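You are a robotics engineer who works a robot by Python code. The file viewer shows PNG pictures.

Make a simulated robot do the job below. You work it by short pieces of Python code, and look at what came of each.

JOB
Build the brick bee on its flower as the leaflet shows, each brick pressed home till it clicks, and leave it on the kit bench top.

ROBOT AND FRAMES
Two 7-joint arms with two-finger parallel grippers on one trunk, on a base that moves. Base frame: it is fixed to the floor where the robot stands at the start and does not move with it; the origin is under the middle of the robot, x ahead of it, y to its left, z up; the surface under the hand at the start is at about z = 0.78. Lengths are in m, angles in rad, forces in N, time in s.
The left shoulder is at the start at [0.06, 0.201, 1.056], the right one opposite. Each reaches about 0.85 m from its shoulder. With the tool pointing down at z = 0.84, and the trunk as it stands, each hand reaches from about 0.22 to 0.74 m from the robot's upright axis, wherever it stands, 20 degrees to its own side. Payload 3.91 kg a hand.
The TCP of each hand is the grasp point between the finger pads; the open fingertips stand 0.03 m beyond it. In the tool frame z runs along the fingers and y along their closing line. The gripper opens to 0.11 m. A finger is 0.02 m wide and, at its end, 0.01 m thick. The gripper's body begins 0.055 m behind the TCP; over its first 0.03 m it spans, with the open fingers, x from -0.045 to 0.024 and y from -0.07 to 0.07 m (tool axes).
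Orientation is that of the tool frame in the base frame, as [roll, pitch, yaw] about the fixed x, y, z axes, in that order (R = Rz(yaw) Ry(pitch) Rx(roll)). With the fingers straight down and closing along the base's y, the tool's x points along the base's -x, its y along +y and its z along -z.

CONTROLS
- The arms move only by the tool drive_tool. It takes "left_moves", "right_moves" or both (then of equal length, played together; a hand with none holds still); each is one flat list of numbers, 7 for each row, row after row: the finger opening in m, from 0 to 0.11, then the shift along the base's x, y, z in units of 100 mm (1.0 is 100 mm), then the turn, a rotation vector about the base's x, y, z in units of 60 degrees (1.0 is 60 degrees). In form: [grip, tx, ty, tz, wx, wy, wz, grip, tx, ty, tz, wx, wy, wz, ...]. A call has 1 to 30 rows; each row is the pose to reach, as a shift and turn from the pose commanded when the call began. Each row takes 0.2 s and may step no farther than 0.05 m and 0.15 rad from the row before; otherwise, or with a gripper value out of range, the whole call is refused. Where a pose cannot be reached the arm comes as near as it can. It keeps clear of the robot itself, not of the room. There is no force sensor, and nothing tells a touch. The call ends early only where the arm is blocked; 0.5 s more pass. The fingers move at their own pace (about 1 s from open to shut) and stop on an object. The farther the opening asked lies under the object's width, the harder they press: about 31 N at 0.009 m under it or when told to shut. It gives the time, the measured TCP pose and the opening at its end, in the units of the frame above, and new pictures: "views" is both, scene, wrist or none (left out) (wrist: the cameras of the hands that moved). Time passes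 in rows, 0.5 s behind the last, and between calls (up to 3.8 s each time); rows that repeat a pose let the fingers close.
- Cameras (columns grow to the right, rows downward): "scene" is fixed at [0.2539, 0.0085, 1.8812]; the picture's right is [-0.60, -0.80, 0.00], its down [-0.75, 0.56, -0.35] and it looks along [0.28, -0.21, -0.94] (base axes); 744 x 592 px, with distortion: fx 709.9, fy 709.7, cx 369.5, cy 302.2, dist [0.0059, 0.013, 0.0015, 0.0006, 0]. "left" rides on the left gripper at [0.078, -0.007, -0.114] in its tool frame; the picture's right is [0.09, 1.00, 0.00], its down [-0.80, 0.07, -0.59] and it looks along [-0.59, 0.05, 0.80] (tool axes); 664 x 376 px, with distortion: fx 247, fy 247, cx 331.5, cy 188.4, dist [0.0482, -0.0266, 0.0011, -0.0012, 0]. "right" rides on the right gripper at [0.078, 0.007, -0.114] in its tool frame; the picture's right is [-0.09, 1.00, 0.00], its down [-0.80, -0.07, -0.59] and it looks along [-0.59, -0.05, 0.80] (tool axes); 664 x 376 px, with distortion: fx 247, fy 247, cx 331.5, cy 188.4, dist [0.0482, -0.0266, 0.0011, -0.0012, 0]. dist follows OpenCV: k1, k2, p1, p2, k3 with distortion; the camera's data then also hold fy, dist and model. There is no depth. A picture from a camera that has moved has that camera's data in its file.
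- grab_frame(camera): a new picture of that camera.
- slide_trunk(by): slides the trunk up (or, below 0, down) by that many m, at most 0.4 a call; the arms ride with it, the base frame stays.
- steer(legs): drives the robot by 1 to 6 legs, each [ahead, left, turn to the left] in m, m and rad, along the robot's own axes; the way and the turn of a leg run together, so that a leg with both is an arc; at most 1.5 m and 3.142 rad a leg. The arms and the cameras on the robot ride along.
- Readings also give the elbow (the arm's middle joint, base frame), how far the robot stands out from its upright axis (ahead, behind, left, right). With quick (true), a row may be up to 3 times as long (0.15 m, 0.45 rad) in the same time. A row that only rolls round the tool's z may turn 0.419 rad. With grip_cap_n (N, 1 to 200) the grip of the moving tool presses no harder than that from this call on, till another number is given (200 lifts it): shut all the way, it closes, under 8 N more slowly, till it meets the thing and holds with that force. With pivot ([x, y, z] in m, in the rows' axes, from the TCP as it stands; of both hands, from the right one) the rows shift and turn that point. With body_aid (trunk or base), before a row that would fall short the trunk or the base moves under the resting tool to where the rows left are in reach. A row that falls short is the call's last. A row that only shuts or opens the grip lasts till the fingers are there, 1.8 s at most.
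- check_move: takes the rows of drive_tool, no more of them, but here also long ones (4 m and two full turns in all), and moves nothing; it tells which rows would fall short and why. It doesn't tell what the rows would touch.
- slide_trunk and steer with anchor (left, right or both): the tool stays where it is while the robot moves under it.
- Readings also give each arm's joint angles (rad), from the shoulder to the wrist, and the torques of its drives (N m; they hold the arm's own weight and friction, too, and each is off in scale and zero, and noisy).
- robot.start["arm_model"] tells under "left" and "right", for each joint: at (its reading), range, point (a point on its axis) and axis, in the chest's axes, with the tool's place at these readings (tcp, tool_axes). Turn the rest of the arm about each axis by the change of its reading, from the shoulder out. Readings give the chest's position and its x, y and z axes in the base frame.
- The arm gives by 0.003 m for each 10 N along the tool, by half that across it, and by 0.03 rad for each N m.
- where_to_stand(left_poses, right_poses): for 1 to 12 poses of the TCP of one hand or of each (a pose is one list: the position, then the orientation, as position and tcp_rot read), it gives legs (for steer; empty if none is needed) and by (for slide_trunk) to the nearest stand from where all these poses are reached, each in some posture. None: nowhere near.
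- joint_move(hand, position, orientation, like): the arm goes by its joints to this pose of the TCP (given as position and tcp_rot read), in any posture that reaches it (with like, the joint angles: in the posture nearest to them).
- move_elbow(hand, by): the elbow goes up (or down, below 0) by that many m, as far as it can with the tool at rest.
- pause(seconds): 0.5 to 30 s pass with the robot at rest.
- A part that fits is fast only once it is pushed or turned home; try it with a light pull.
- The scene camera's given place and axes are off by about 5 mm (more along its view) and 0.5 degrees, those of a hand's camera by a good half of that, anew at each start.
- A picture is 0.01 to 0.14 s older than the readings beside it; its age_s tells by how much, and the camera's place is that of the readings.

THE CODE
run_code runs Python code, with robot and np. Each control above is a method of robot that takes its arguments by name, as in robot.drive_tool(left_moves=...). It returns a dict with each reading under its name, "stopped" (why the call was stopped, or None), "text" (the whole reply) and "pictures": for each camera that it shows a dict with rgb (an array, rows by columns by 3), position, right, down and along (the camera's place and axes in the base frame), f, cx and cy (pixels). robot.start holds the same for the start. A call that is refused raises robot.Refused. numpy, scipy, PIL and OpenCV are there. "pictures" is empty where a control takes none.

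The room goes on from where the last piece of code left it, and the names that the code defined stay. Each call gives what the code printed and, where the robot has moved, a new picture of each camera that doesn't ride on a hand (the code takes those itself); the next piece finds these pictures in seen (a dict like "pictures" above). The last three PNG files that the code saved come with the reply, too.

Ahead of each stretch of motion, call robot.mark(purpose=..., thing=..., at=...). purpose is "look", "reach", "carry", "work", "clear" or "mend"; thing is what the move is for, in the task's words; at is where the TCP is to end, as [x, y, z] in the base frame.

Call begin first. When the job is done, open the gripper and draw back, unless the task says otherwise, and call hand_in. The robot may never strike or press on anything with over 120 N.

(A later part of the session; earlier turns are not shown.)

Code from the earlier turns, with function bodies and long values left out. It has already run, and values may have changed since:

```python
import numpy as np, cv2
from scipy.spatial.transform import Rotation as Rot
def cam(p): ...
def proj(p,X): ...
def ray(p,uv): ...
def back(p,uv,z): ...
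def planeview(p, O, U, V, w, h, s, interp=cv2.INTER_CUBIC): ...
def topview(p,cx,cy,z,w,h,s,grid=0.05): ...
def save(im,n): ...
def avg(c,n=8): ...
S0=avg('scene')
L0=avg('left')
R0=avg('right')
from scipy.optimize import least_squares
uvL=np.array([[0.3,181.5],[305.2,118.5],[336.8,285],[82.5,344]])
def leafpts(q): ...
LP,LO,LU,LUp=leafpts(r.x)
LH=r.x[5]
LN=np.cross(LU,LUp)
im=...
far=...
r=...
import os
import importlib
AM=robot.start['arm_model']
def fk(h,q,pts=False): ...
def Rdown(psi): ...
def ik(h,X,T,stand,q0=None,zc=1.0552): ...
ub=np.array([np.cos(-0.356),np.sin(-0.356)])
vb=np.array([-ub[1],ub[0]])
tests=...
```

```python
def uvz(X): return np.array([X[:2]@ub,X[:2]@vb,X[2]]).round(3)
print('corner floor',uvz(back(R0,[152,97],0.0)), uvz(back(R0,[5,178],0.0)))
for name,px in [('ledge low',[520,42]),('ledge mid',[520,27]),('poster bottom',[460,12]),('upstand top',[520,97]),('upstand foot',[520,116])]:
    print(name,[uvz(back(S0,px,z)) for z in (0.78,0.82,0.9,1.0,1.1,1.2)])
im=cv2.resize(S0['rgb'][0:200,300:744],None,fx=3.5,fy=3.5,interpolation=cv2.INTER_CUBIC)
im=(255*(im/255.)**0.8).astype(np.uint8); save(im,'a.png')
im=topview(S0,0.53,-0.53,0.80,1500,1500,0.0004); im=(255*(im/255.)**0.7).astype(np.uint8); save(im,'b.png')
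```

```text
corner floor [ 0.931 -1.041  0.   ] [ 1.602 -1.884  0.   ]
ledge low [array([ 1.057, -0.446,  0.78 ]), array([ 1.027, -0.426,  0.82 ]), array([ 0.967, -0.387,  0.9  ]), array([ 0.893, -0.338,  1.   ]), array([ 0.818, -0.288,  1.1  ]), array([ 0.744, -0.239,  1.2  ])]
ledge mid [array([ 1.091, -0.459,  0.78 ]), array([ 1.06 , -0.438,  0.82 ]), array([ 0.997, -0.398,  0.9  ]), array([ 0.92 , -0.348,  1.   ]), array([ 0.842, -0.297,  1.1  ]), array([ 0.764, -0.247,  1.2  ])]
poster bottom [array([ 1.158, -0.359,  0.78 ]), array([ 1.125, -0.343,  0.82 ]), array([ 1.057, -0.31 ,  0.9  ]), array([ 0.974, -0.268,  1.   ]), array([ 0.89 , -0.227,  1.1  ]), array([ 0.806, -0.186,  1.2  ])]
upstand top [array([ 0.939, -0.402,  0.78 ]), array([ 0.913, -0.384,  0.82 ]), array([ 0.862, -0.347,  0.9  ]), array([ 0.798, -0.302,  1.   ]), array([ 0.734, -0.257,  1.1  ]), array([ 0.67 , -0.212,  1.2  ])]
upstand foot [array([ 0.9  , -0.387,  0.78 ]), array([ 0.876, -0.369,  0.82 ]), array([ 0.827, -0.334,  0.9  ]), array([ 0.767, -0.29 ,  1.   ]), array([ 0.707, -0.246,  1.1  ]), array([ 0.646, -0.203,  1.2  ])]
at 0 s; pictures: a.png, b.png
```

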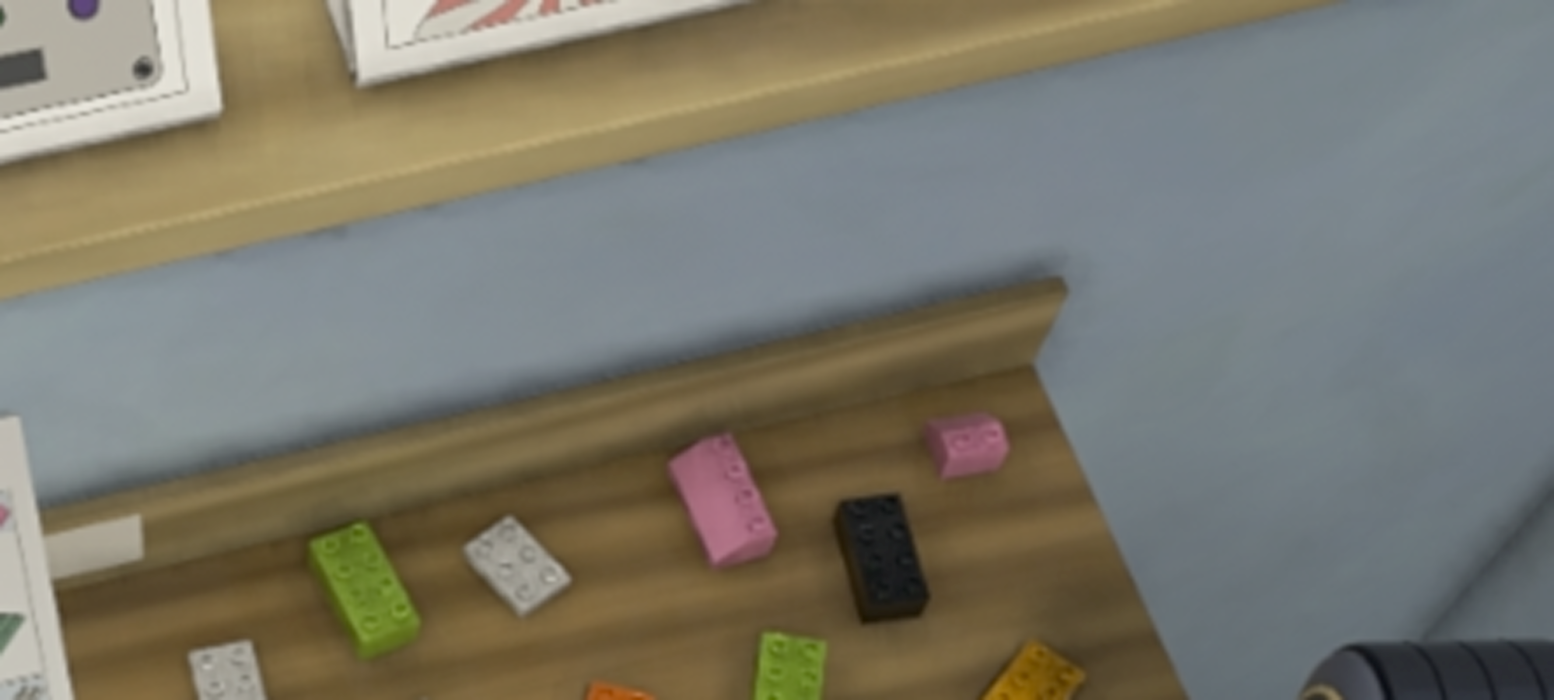

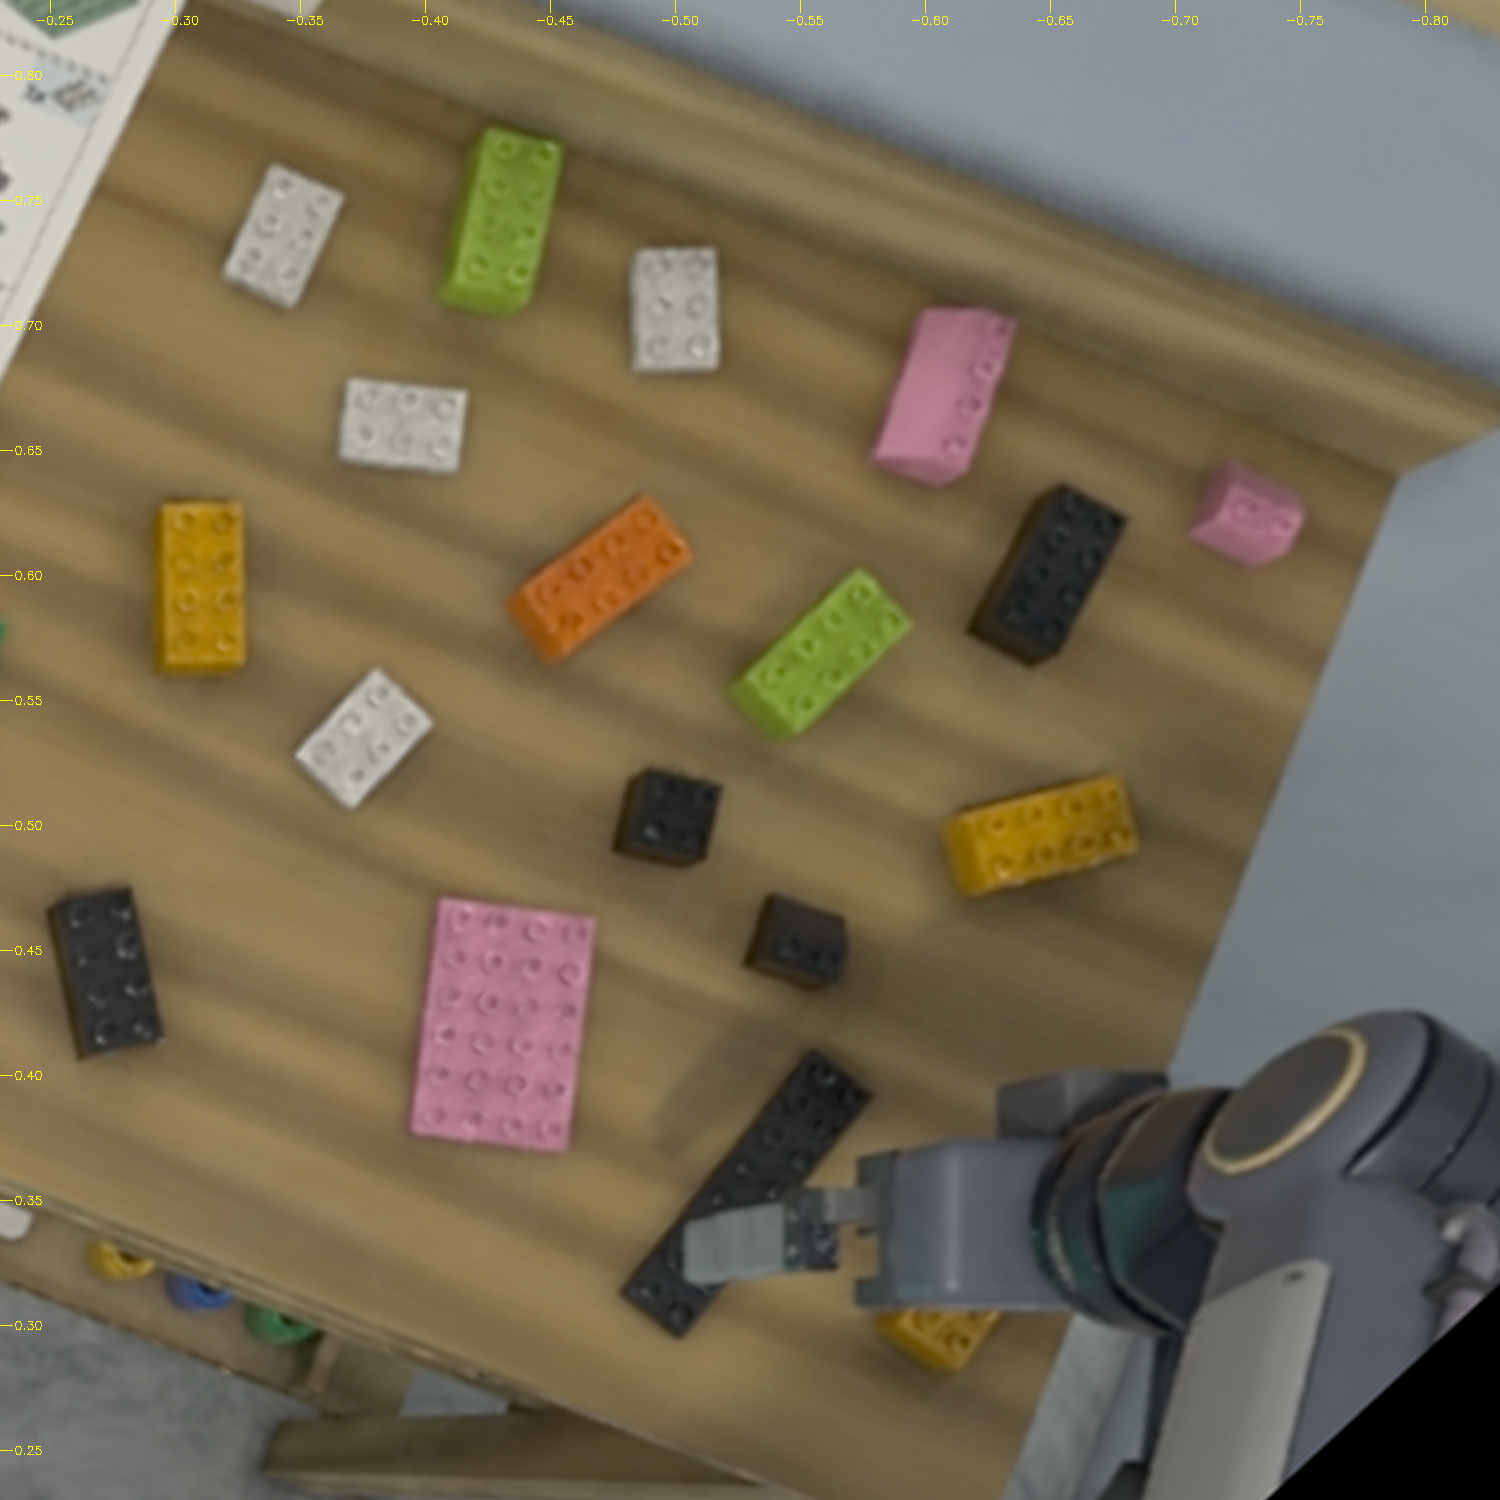

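```python
robot.mark(purpose='reach',thing='the bricks on the kit bench top (stand within reach of all)',at=[0.53,-0.155,1.07])
r=robot.steer(legs=[[0.045,-0.160,0.10]])
print(r['text'])
LAST=r
```

```text
t: 1.8
left_position: [0.5293, -0.1538, 1.0716]
left_tcp_rot: [3.14, -0.001, -3.043]
left_gripper_width: 0.1098
left_joint angles: [-0.686, 0.738, -0.086, 1.248, -0.23, 1.37, 0.688]
left_joint torques: [-5.63, -13.95, 2.24, -5.45, -0.03, 0.18, -0.09]
left_elbow: [0.2718, 0.0182, 1.3395]
right_position: [0.4233, -0.6215, 1.01]
right_tcp_rot: [3.138, -0.003, -3.041]
right_gripper_width: 0.11
right_joint angles: [0.644, 0.124, -0.07, 1.717, -0.288, 1.086, -0.607]
right_joint torques: [-2.91, -12.66, 1.93, -4.07, 0.06, -0.01, -0.13]
right_elbow: [0.1774, -0.4844, 1.362]
trunk travel left (down, up): [-0.5, 0.09]
robot x, y, heading: [0.051, -0.1567, 0.097]
stands out: [0.527, 0.287, 0.297, 0.568]
chest position: [0.0551, -0.1587, 1.056]
chest axes: [[0.995, 0.0997, -0.0017], [-0.0997, 0.995, 0.0016], [0.0019, -0.0014, 1.0]]
at 2 s; pictures: scene
```

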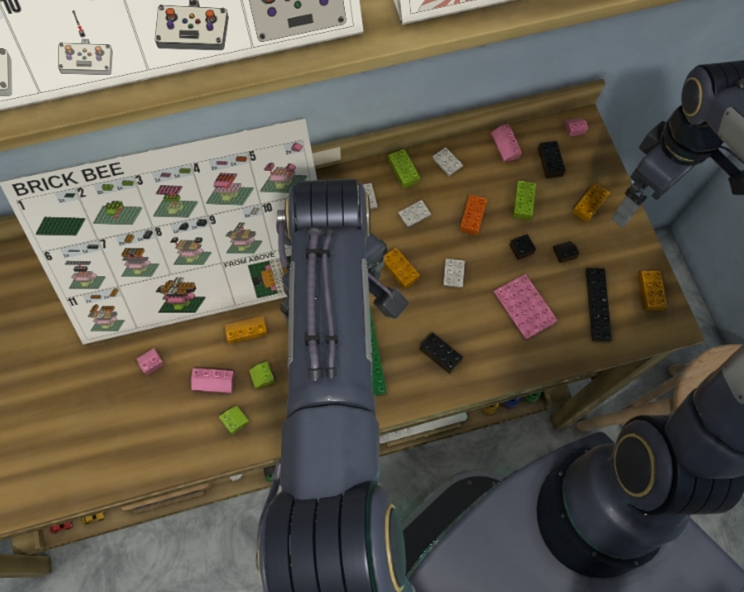

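```python
STAND=np.array([0.054,-0.158,0.0995])
S1=avg('scene'); L1=avg('left'); R1=avg('right')
def pose_of(r,h): return np.array(r[h+'_position'],float),Rot.from_euler('xyz',r[h+'_tcp_rot']).as_matrix()
rr=robot.grab_frame(camera='left'); print(rr.keys())
for h,p,r in(('left',L0,robot.start),('right',R0,robot.start),('left',L1,LAST),('right',R1,LAST)):
    X,T=pose_of(r,h); R,C,K,d=cam(p); print(h,(T.T@(C-X)).round(4),(R@T).round(4).tolist())
save(cv2.resize(L1['rgb'],None,fx=2,fy=2,interpolation=cv2.INTER_CUBIC),'a.png')
save(cv2.resize(R1['rgb'],None,fx=2,fy=2,interpolation=cv2.INTER_CUBIC),'b.png')
im=topview(S1,0.62,0.02,0.80,900,900,0.0003); im=(255*(im/255.)**0.7).astype(np.uint8); save(im,'c.png')
```

```text
noise 1.0819183694366252
noise 6.378271980121577
noise 1.2677253078819664
dict_keys(['stopped', 'text', 'taken', 'pictures'])
left [ 0.0783 -0.0053 -0.112 ] [[0.0895, 0.996, -0.0005], [-0.8006, 0.0717, -0.5949], [-0.5924, 0.0536, 0.8038]]
right [ 0.0772  0.0075 -0.1139] [[-0.089, 0.996, -0.0015], [-0.8001, -0.0724, -0.5955], [-0.5932, -0.0518, 0.8034]]
left [ 0.077  -0.0063 -0.1133] [[0.089, 0.996, -0.0005], [-0.8015, 0.0714, -0.5937], [-0.5913, 0.0532, 0.8047]]
right [ 0.0768  0.0078 -0.1153] [[-0.0892, 0.996, 0.0016], [-0.8007, -0.0708, -0.5949], [-0.5924, -0.0543, 0.8038]]
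at 2 s; pictures: a.png, b.png, c.png
```

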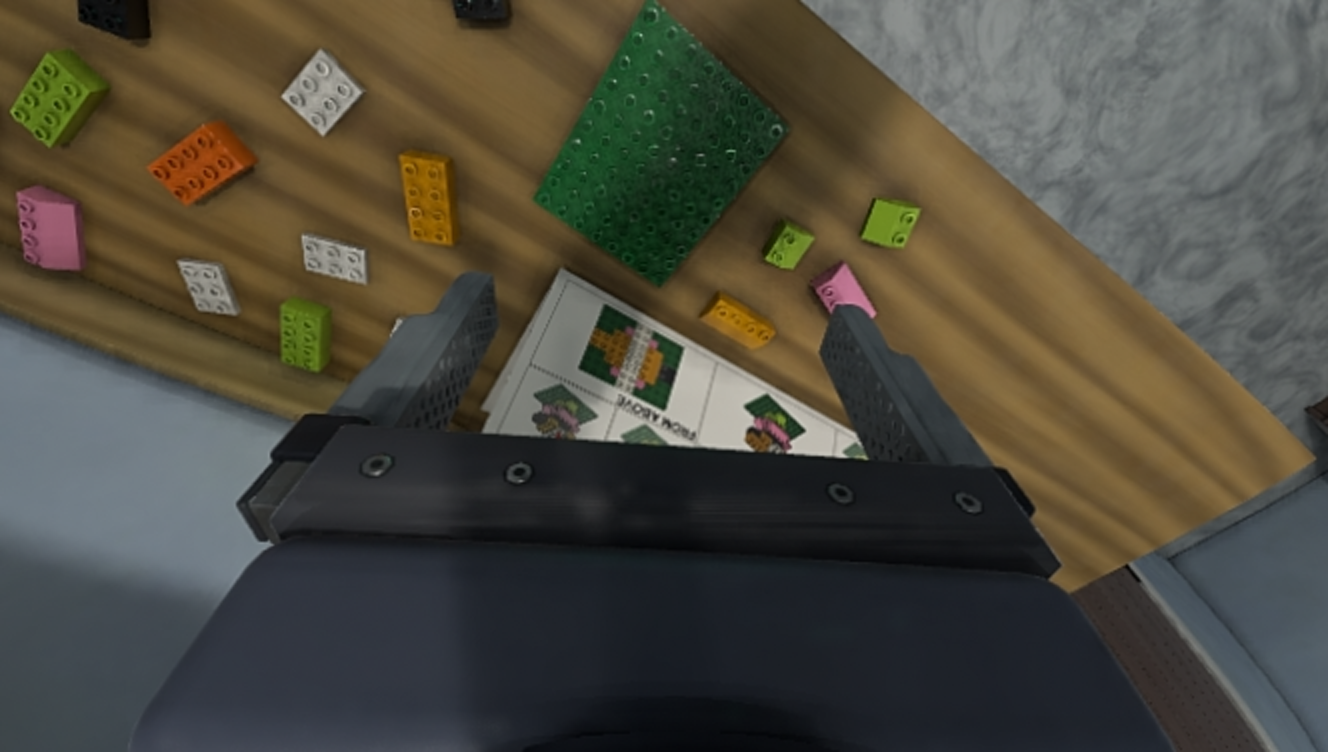

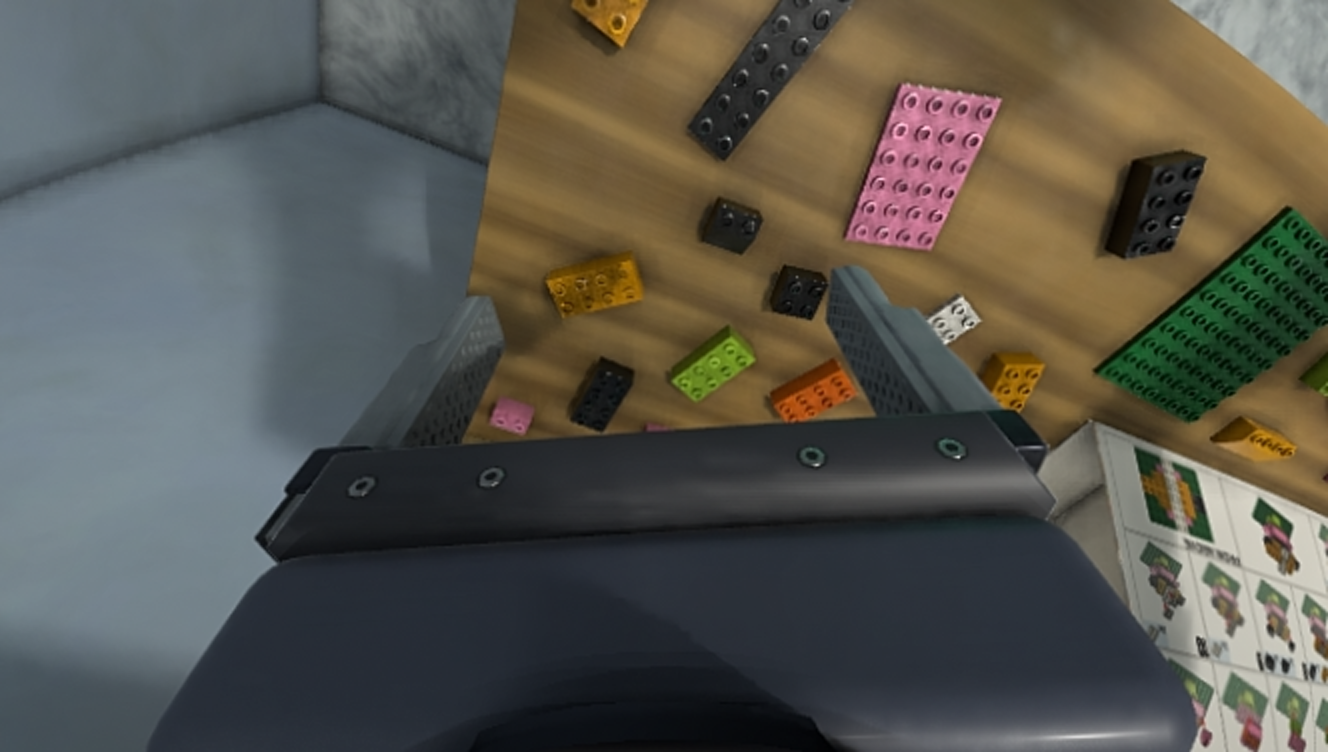

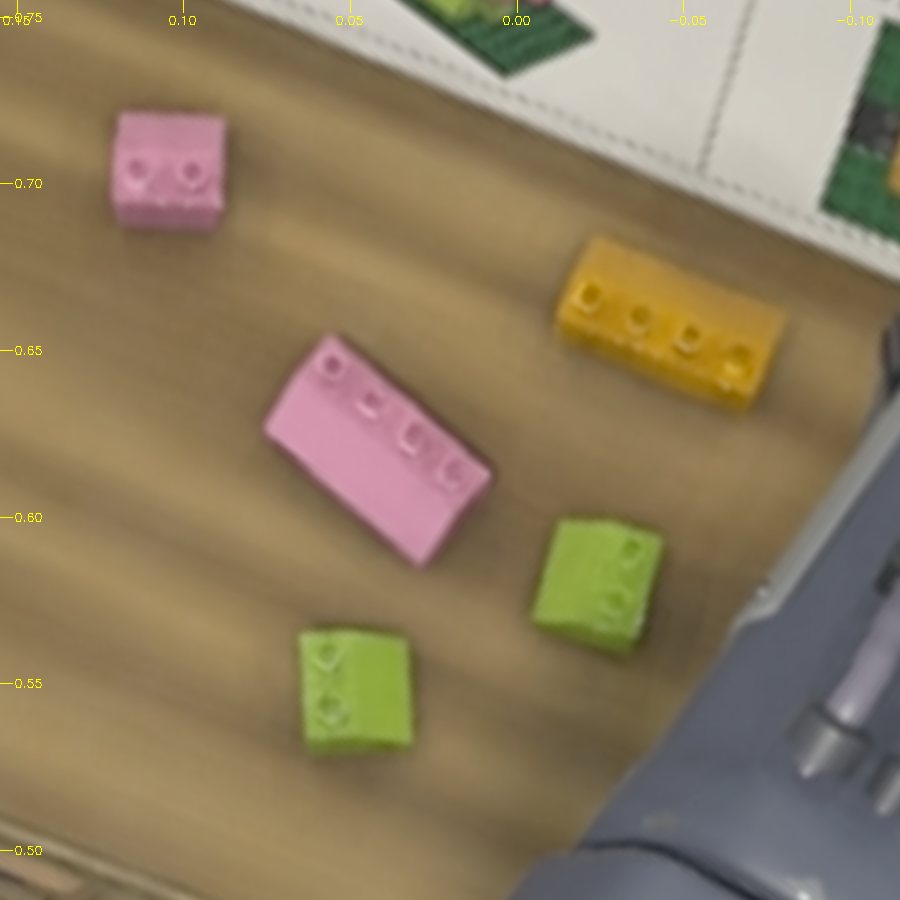

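```python
ps=[robot.grab_frame(camera='left') for i in range(6)]
print(ps[0]['text'],ps[0]['taken'])
for r in ps:
    p=r['pictures']['left']; print(p['position'],p['along'],p['age_s'],np.std(p['rgb'].astype(float)-ps[0]['pictures']['left']['rgb']),p['rgb'].mean())
print(L0['position'],R0['position'],R1['position'])
for h,p,r in(('left',L0,robot.start),('right',R0,robot.start),('left',L1,LAST),('right',R1,LAST)):
    R,C,K,d=cam(p); print(h,np.linalg.norm(C[:2]-(STAND[:2] if r is LAST else 0)))
```

```text
taken 
[ 0.4534 -0.1678  1.185 ] [ 0.5823  0.1124 -0.8052] 0.022 0.0 75.50326171708109
[ 0.4534 -0.1678  1.185 ] [ 0.5823  0.1124 -0.8052] 0.022 4.450596651912739 65.42009660984363
[ 0.4534 -0.1678  1.185 ] [ 0.5823  0.1124 -0.8052] 0.022 2.9175018985697756 69.1819872575408
[ 0.4534 -0.1678  1.185 ] [ 0.5823  0.1124 -0.8052] 0.022 1.7453277807696321 72.30343181235581
[ 0.4534 -0.1678  1.185 ] [ 0.5823  0.1124 -0.8052] 0.022 1.3534309120654384 73.60784360847646
[ 0.4534 -0.1678  1.185 ] [ 0.5823  0.1124 -0.8052] 0.022 2.7668652912213156 69.55599926300948
[ 0.3959 -0.0487  1.1851] [ 0.2442 -0.4909  1.1249] [ 0.3465 -0.6218  1.1256]
left 0.3988840683707485
right 0.548285008002225
left 0.3995202122546493
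right 0.5483308216761118
at 2 s; pictures: none, as the robot has not moved
```

```python
def orth(M):
    U,_,Vt=np.linalg.svd(M); return U@Vt
MNT={'left':(np.array([0.0775,-0.0068,-0.1137]),orth(np.array([[0.0892,0.996,0],[-0.8008,0.0717,-0.5946],[-0.5922,0.053,0.804]]))),
     'right':(np.array([0.0775,0.0068,-0.1137]),orth(np.array([[-0.0892,0.996,0],[-0.8008,-0.0717,-0.5946],[-0.5922,-0.053,0.804]])))}
def fakecam(h,X,T):
    c,Rm=MNT[h]; R=Rm@T.T
    return dict(position=X+T@c,right=R[0],down=R[1],along=R[2],f=247.,fy=247.,cx=331.5,cy=188.4,dist=L0['dist'])
def tool_from_cam(h,p):
    R,C,K,d=cam(p); c,Rm=MNT[h]; T=R.T@Rm; return C-T@c,T
def Rtool(psi,th=0.0):
    return Rot.from_euler('z',psi).as_matrix()@Rot.from_euler('y',-th).as_matrix()@Rdown(0)
tex=planeview(S0,LO+LUp*LH/2,LU,-LUp,1760,1280,0.00025)
gm=np.zeros((376,664),np.uint8)
cv2.fillPoly(gm,[np.array([[228,136],[247,137],[248,165],[230,216],[428,228],[410,175],[416,152],[432,153],[445,175],[458,178],[500,233],[531,285],[585,376],[66,376],[135,270],[119,250],[150,207],[168,205],[205,157]])],1)
uu,vv=np.meshgrid(np.arange(664),np.arange(376))
def preview(X,T):
    p=fakecam('left',X,T); C,D=ray(p,np.c_[uu.ravel(),vv.ravel()])
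    t=((LO-C)@LN)/(D@LN); Y=C+D*t[:,None]-(LO+LUp*LH/2)
    im=cv2.remap(tex,(Y@LU/0.00025+880).reshape(376,664).astype(np.float32),(-Y@LUp/0.00025+640).reshape(376,664).astype(np.float32),cv2.INTER_LINEAR)
    im[gm>0]=40; return im[::-1,::-1]
def lookpose(a,b,dist,th):
    T=Rtool(-0.40,th); tip=LO+LU*a+LUp*b+LN*dist
    return tip-T[:,2]*0.03,T
V1=lookpose(0.005,0.225,0.04,0.62); V2=lookpose(0.0,0.135,0.04,0.62)
for V in (V1,V2): print(V[0].round(3),uvz(V[0]),fakecam('left',*V)['position'].round(3),ik('left',V[0],V[1],STAND))
save(cv2.resize(np.vstack([preview(*V1),preview(*V2)]),None,fx=2,fy=2),'a.png')
```

```text
[ 0.781 -0.048  1.018] [0.749 0.227 1.018] [ 0.659 -0.004  1.066] (array([-0.21087802,  1.0366178 ,  0.10299671,  0.82467836, -0.32552827,
        0.78674164, -0.18325383]), np.float64(1.7589338715052231e-06))
[ 0.739 -0.025  0.942] [0.701 0.234 0.942] [0.617 0.019 0.99 ] (array([-0.09835093,  0.97230452,  0.14567958,  1.1797859 , -0.45521669,
        0.50480931, -0.10151989]), np.float64(2.0088098796969786e-06))
at 2 s; pictures: a.png
```

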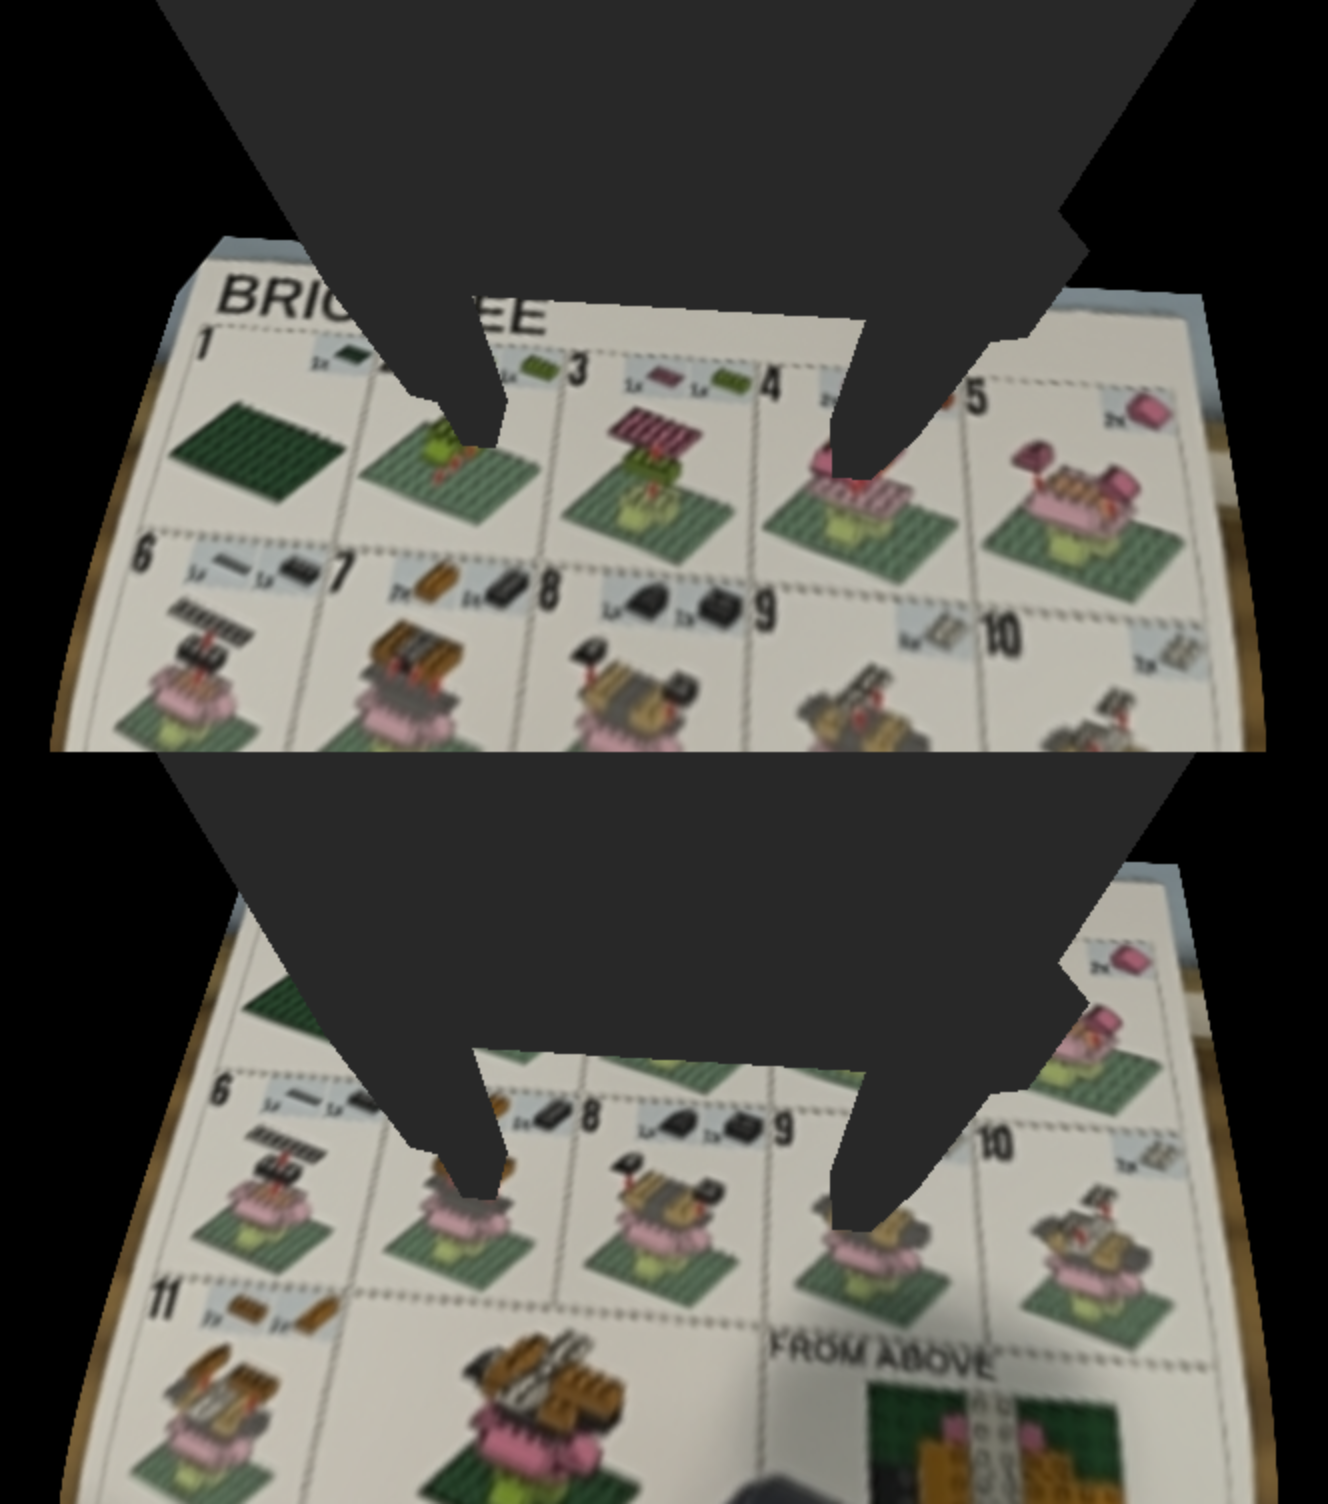

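```python
from scipy.spatial.transform import Slerp
CMD={'left':list(tool_from_cam('left',L1))+[0.11],'right':list(tool_from_cam('right',R1))+[0.11]}
LOG=[]
def dense(start,wps,blend=0.04):
    # wps: list of (X,T,g); corner-rounded dense path
    Ps=[start]+list(wps)
    X=np.array([p[0] for p in Ps],float); g=np.array([p[2] for p in Ps],float)
    rv=[np.zeros(3)]
    for a,b in zip(Ps[:-1],Ps[1:]): rv.append(Rot.from_matrix(b[1]@a[1].T).as_rotvec())
    seg=np.array([max(np.linalg.norm(X[i+1]-X[i]),np.linalg.norm(rv[i+1])*0.33,1e-6) for i in range(len(Ps)-1)])
    s=np.r_[0,np.cumsum(seg)]
    def at(t):
        i=min(np.searchsorted(s,t,side='right')-1,len(seg)-1); f=(t-s[i])/seg[i]
        return X[i]+f*(X[i+1]-X[i]),Rot.from_rotvec(rv[i+1]*f).as_matrix()@Ps[i][1],g[i]+f*(g[i+1]-g[i])
    def mix(a,b,f): return a[0]+f*(b[0]-a[0]),Rot.from_rotvec(f*Rot.from_matrix(b[1]@a[1].T).as_rotvec()).as_matrix()@a[1],a[2]+f*(b[2]-a[2])
    def sm(t):
        for i in range(1,len(s)-1):
            b=min(blend,seg[i-1]/2,seg[i]/2)
            if abs(t-s[i])<b:
                f=(t-s[i]+b)/(2*b); A,B,C=at(s[i]-b),at(s[i]),at(s[i]+b)
                return mix(mix(A,B,f),mix(B,C,f),f)
        return at(t)
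    return sm,s[-1]
def profile(L,vmax=0.044,acc=0.016,n=None):
    m=1
    while True:
        v=np.array([min(vmax,acc*(i+0.7),acc*0.7*(m-i-0.5)) for i in range(m)])
        if (n is None and v.sum()>=L) or (n is not None and m>=n): break
        m+=1
    return np.cumsum(v)/v.sum()*L
def mkrows(h,poses):
    X0,T0,_=CMD[h]; out=[]
    for X,T,g in poses:
        out+= [float(np.clip(g,0,0.11))]+list((X-X0)*10)+list(Rot.from_matrix(T@T0.T).as_rotvec()/(np.pi/3))
    return [float(a) for a in out]
def send(plan,**kw):
    global LAST
    n=len(next(iter(plan.values())))
    for i in range(0,n,30):
        r=robot.drive_tool(**{h+'_moves':mkrows(h,p[i:i+30]) for h,p in plan.items()},**kw)
        for h,p in plan.items():
            e=p[i:i+30][-1]; CMD[h]=[np.array(e[0],float),np.array(e[1]),e[2]]
        LAST=r; LOG.append((r['t'],{h:[np.copy(a) for a in CMD[h]] for h in CMD},{k:v for k,v in r.items() if k!='pictures'}))
        if r['stopped']: print('STOPPED',r['stopped'],r['text']); break
    return r
def mkplan(wp,vmax=0.044,blend=0.04,gripnow=True):
    D={h:dense(tuple(CMD[h]),w,blend) for h,w in wp.items()}
    n=max(len(profile(L,vmax)) for sm,L in D.values())
    plan={}
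    for h,(sm,L) in D.items():
        ts=profile(L,vmax,n=n); ps=[sm(t) for t in ts]
        if gripnow: # each row takes the grip of the waypoint it heads for
            Ps=[tuple(CMD[h])]+list(wp[h])
            s=np.cumsum([max(np.linalg.norm(b[0]-a[0]),Rot.from_matrix(b[1]@a[1].T).magnitude()*0.33,1e-6) for a,b in zip(Ps[:-1],Ps[1:])])
            ps=[(p[0],p[1],wp[h][min(np.searchsorted(s,t-1e-9),len(s)-1)][2]) for p,t in zip(ps,ts)]
        plan[h]=ps
    return plan
def check(plan):
    r=robot.check_move(**{h+'_moves':mkrows(h,p[:30]) for h,p in plan.items()}); print(r['text']); return r
def go(vmax=0.044,blend=0.04,**wp): return send(mkplan(wp,vmax,blend))
OBS=[]
def look(h,n=6,tag=''):
    ps=[robot.grab_frame(camera=h)['pictures'][h] for i in range(n)]
    p=dict(ps[-1]); p['f32']=np.mean([q['rgb'].astype(np.float32) for q in ps],0); p['rgb']=p['f32'].round().astype(np.uint8); p['h']=h; p['tag']=tag; p['t']=LAST['t']
    if h!='scene':
        p['X'],p['T']=tool_from_cam(h,p); p['g']=LAST[h+'_gripper_width']; p['cmd']=[np.copy(a) for a in CMD[h]]
        X,T=pose_of(LAST,h); p['read']=(X,T)
        print(h,'t',p['t'],'camX',p['X'].round(4),'cam-cmd mm',((p['X']-CMD[h][0])*1e3).round(2),'mrad',(Rot.from_matrix(p['T']@CMD[h][1].T).as_rotvec()*1e3).round(1),'read-cmd',((X-CMD[h][0])*1e3).round(1),'g',p['g'])
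    OBS.append(p); return p
V1=lookpose(0.005,0.21,0.04,0.60); V2=lookpose(0.0,0.112,0.04,0.55)
plan=mkplan({'left':[(V1[0],V1[1],0.004)]}); print(len(plan['left'])); c=check(plan)
```

```text
10
every row is in reach
at 2 s; pictures: scene
```

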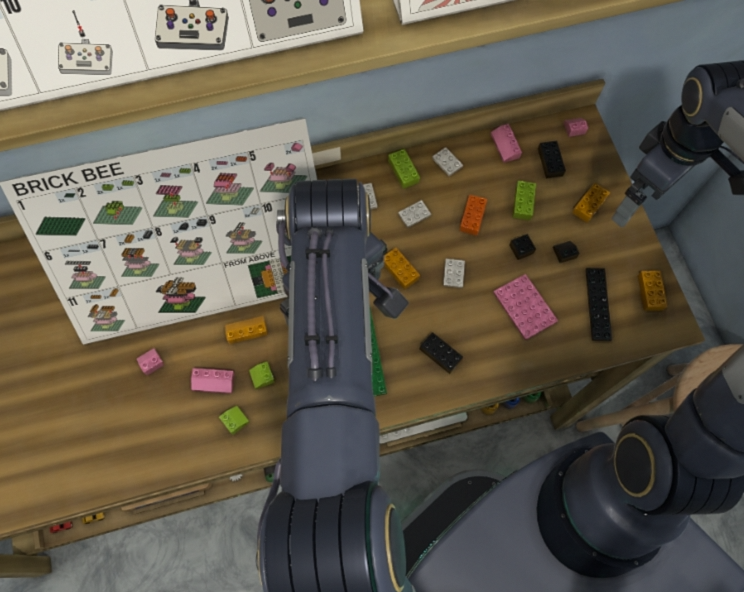

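```python
robot.mark(purpose='look',thing='the leaflet',at=V1[0].round(3).tolist())
r=send(plan); print(r['text'])
A1=look('left',tag='leaf1')
save(cv2.resize(A1['rgb'][::-1,::-1][140:],None,fx=2.8,fy=2.8,interpolation=cv2.INTER_CUBIC),'a.png')
save(planeview(A1,LO+LUp*0.19,LU,-LUp,1760,800,0.00025,cv2.INTER_LANCZOS4),'b.png')
```

```text
t: 5.0
left_position: [0.7708, -0.0439, 1.0073]
left_tcp_rot: [3.14, 0.599, 2.742]
left_gripper_width: 0.0039
left_joint angles: [-0.206, 1.002, 0.087, 0.908, -0.319, 0.752, -0.178]
left_joint torques: [-8.2, -18.17, 3.4, -6.4, 0.14, -0.39, -0.13]
left_elbow: [0.3686, 0.0824, 1.2485]
right_position: [0.4222, -0.6206, 1.0115]
right_tcp_rot: [3.14, -0.003, -3.041]
right_gripper_width: 0.11
right_joint angles: [0.644, 0.122, -0.072, 1.719, -0.286, 1.086, -0.609]
right_joint torques: [-2.93, -11.84, 1.96, -4.23, 0.05, -0.06, -0.16]
right_elbow: [0.1789, -0.486, 1.363]
left joints allow a turn about the tool's z of: [3.142, -3.665]
trunk travel left (down, up): [-0.5, 0.09]
robot x, y, heading: [0.0509, -0.1566, 0.097]
stands out: [0.753, 0.287, 0.287, 0.568]
chest position: [0.0541, -0.1587, 1.0557]
chest axes: [[0.995, 0.0997, -0.002], [-0.0997, 0.995, 0.0009], [0.0021, -0.0007, 1.0]]
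left t 5.0 camX [ 0.772  -0.0429  1.0067] cam-cmd mm [-1.74  2.47  0.71] mrad [-0.6 -0.9  1.4] read-cmd [-2.9  1.5  1.4] g 0.0039
at 5 s; pictures: scene, a.png, b.png
```

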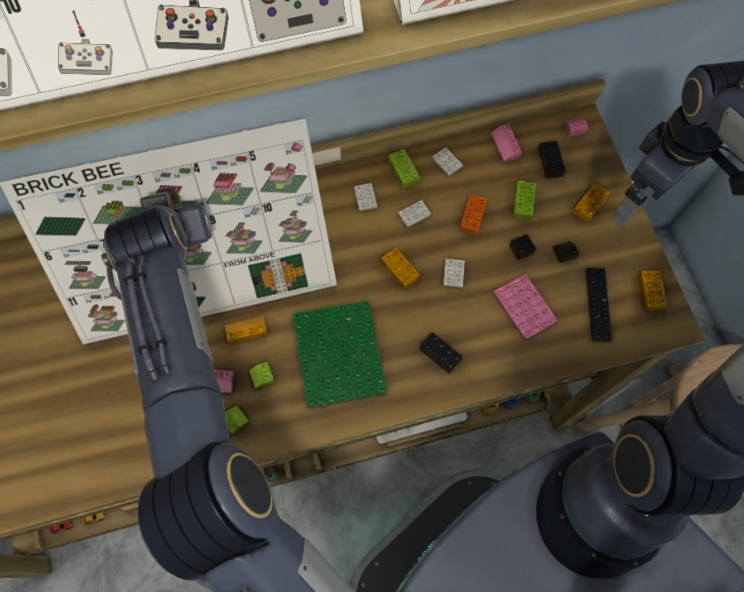

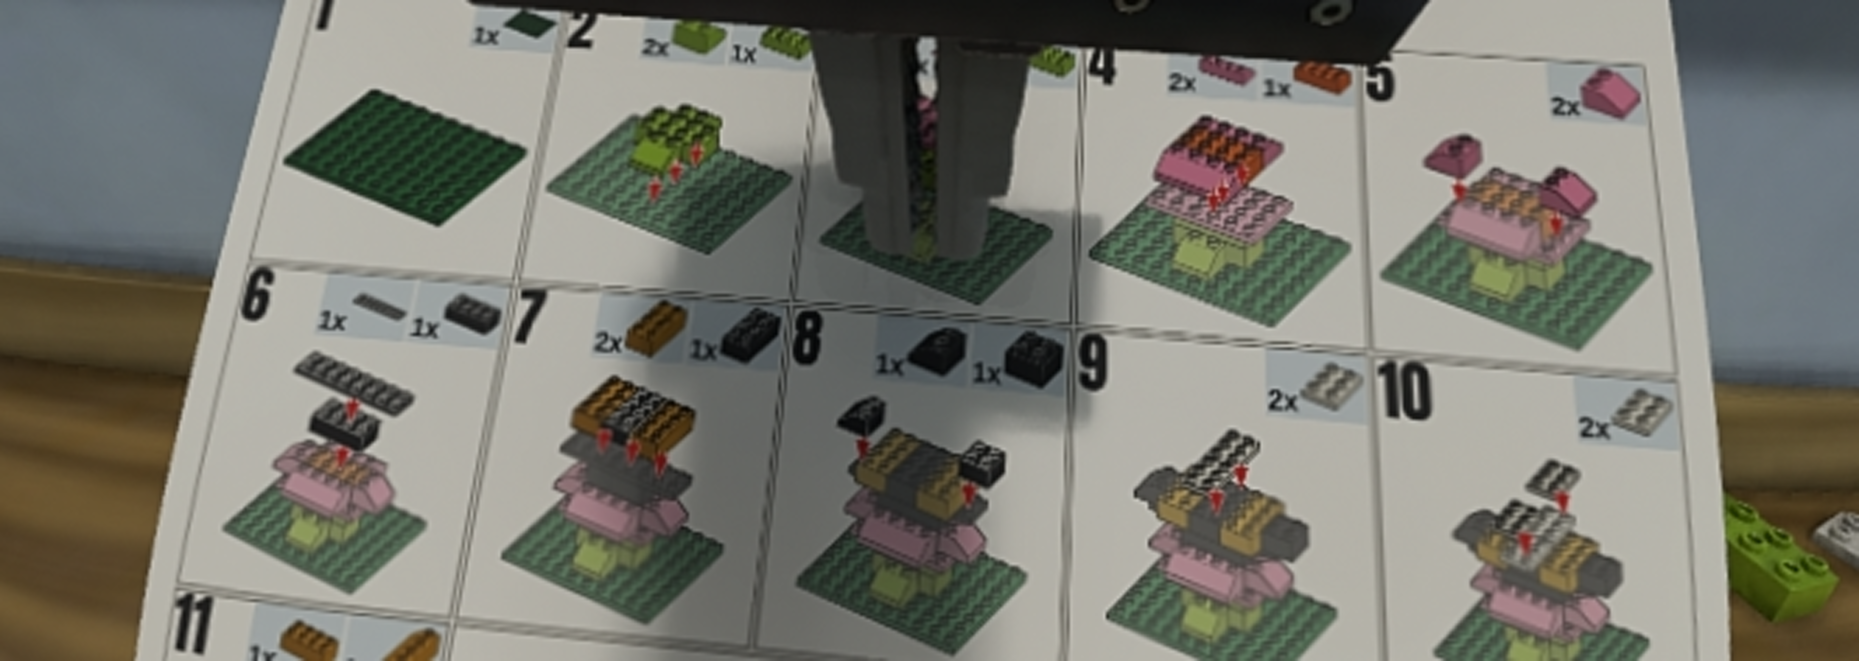

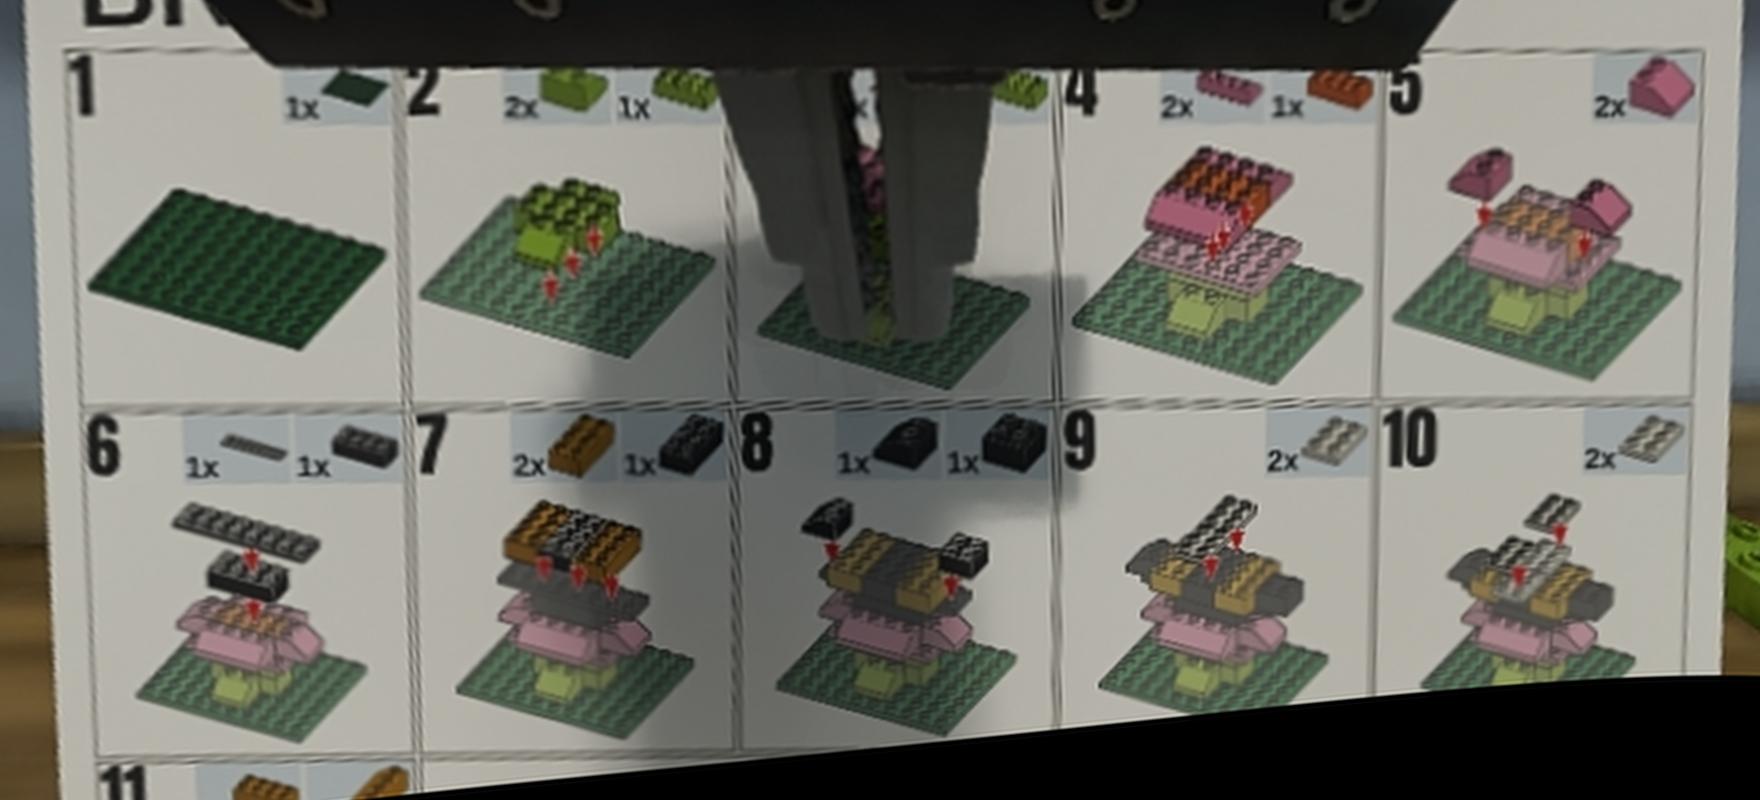

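```python
S2=look('scene')
V2=lookpose(0.0,0.100,0.04,0.55)
robot.mark(purpose='look',thing='the leaflet',at=V2[0].round(3).tolist())
r=go(left=[(V2[0],V2[1],0.004)])
A2=look('left',tag='leaf2')
save(cv2.resize(A2['rgb'][::-1,::-1][140:],None,fx=2.8,fy=2.8,interpolation=cv2.INTER_CUBIC),'a.png')
im=planeview(A2,LO+LUp*0.08,LU,-LUp,1760,800,0.00025,cv2.INTER_LANCZOS4); save((255*(im/255.)**0.7).astype(np.uint8),'b.png')
```

```text
left t 6.7 camX [ 0.7219 -0.017   0.9146] cam-cmd mm [-1.17  1.48  1.01] mrad [ 1.1 -1.1 -0.7] read-cmd [-2.8  0.6  1.5] g 0.0039
at 7 s; pictures: scene, a.png, b.png
```

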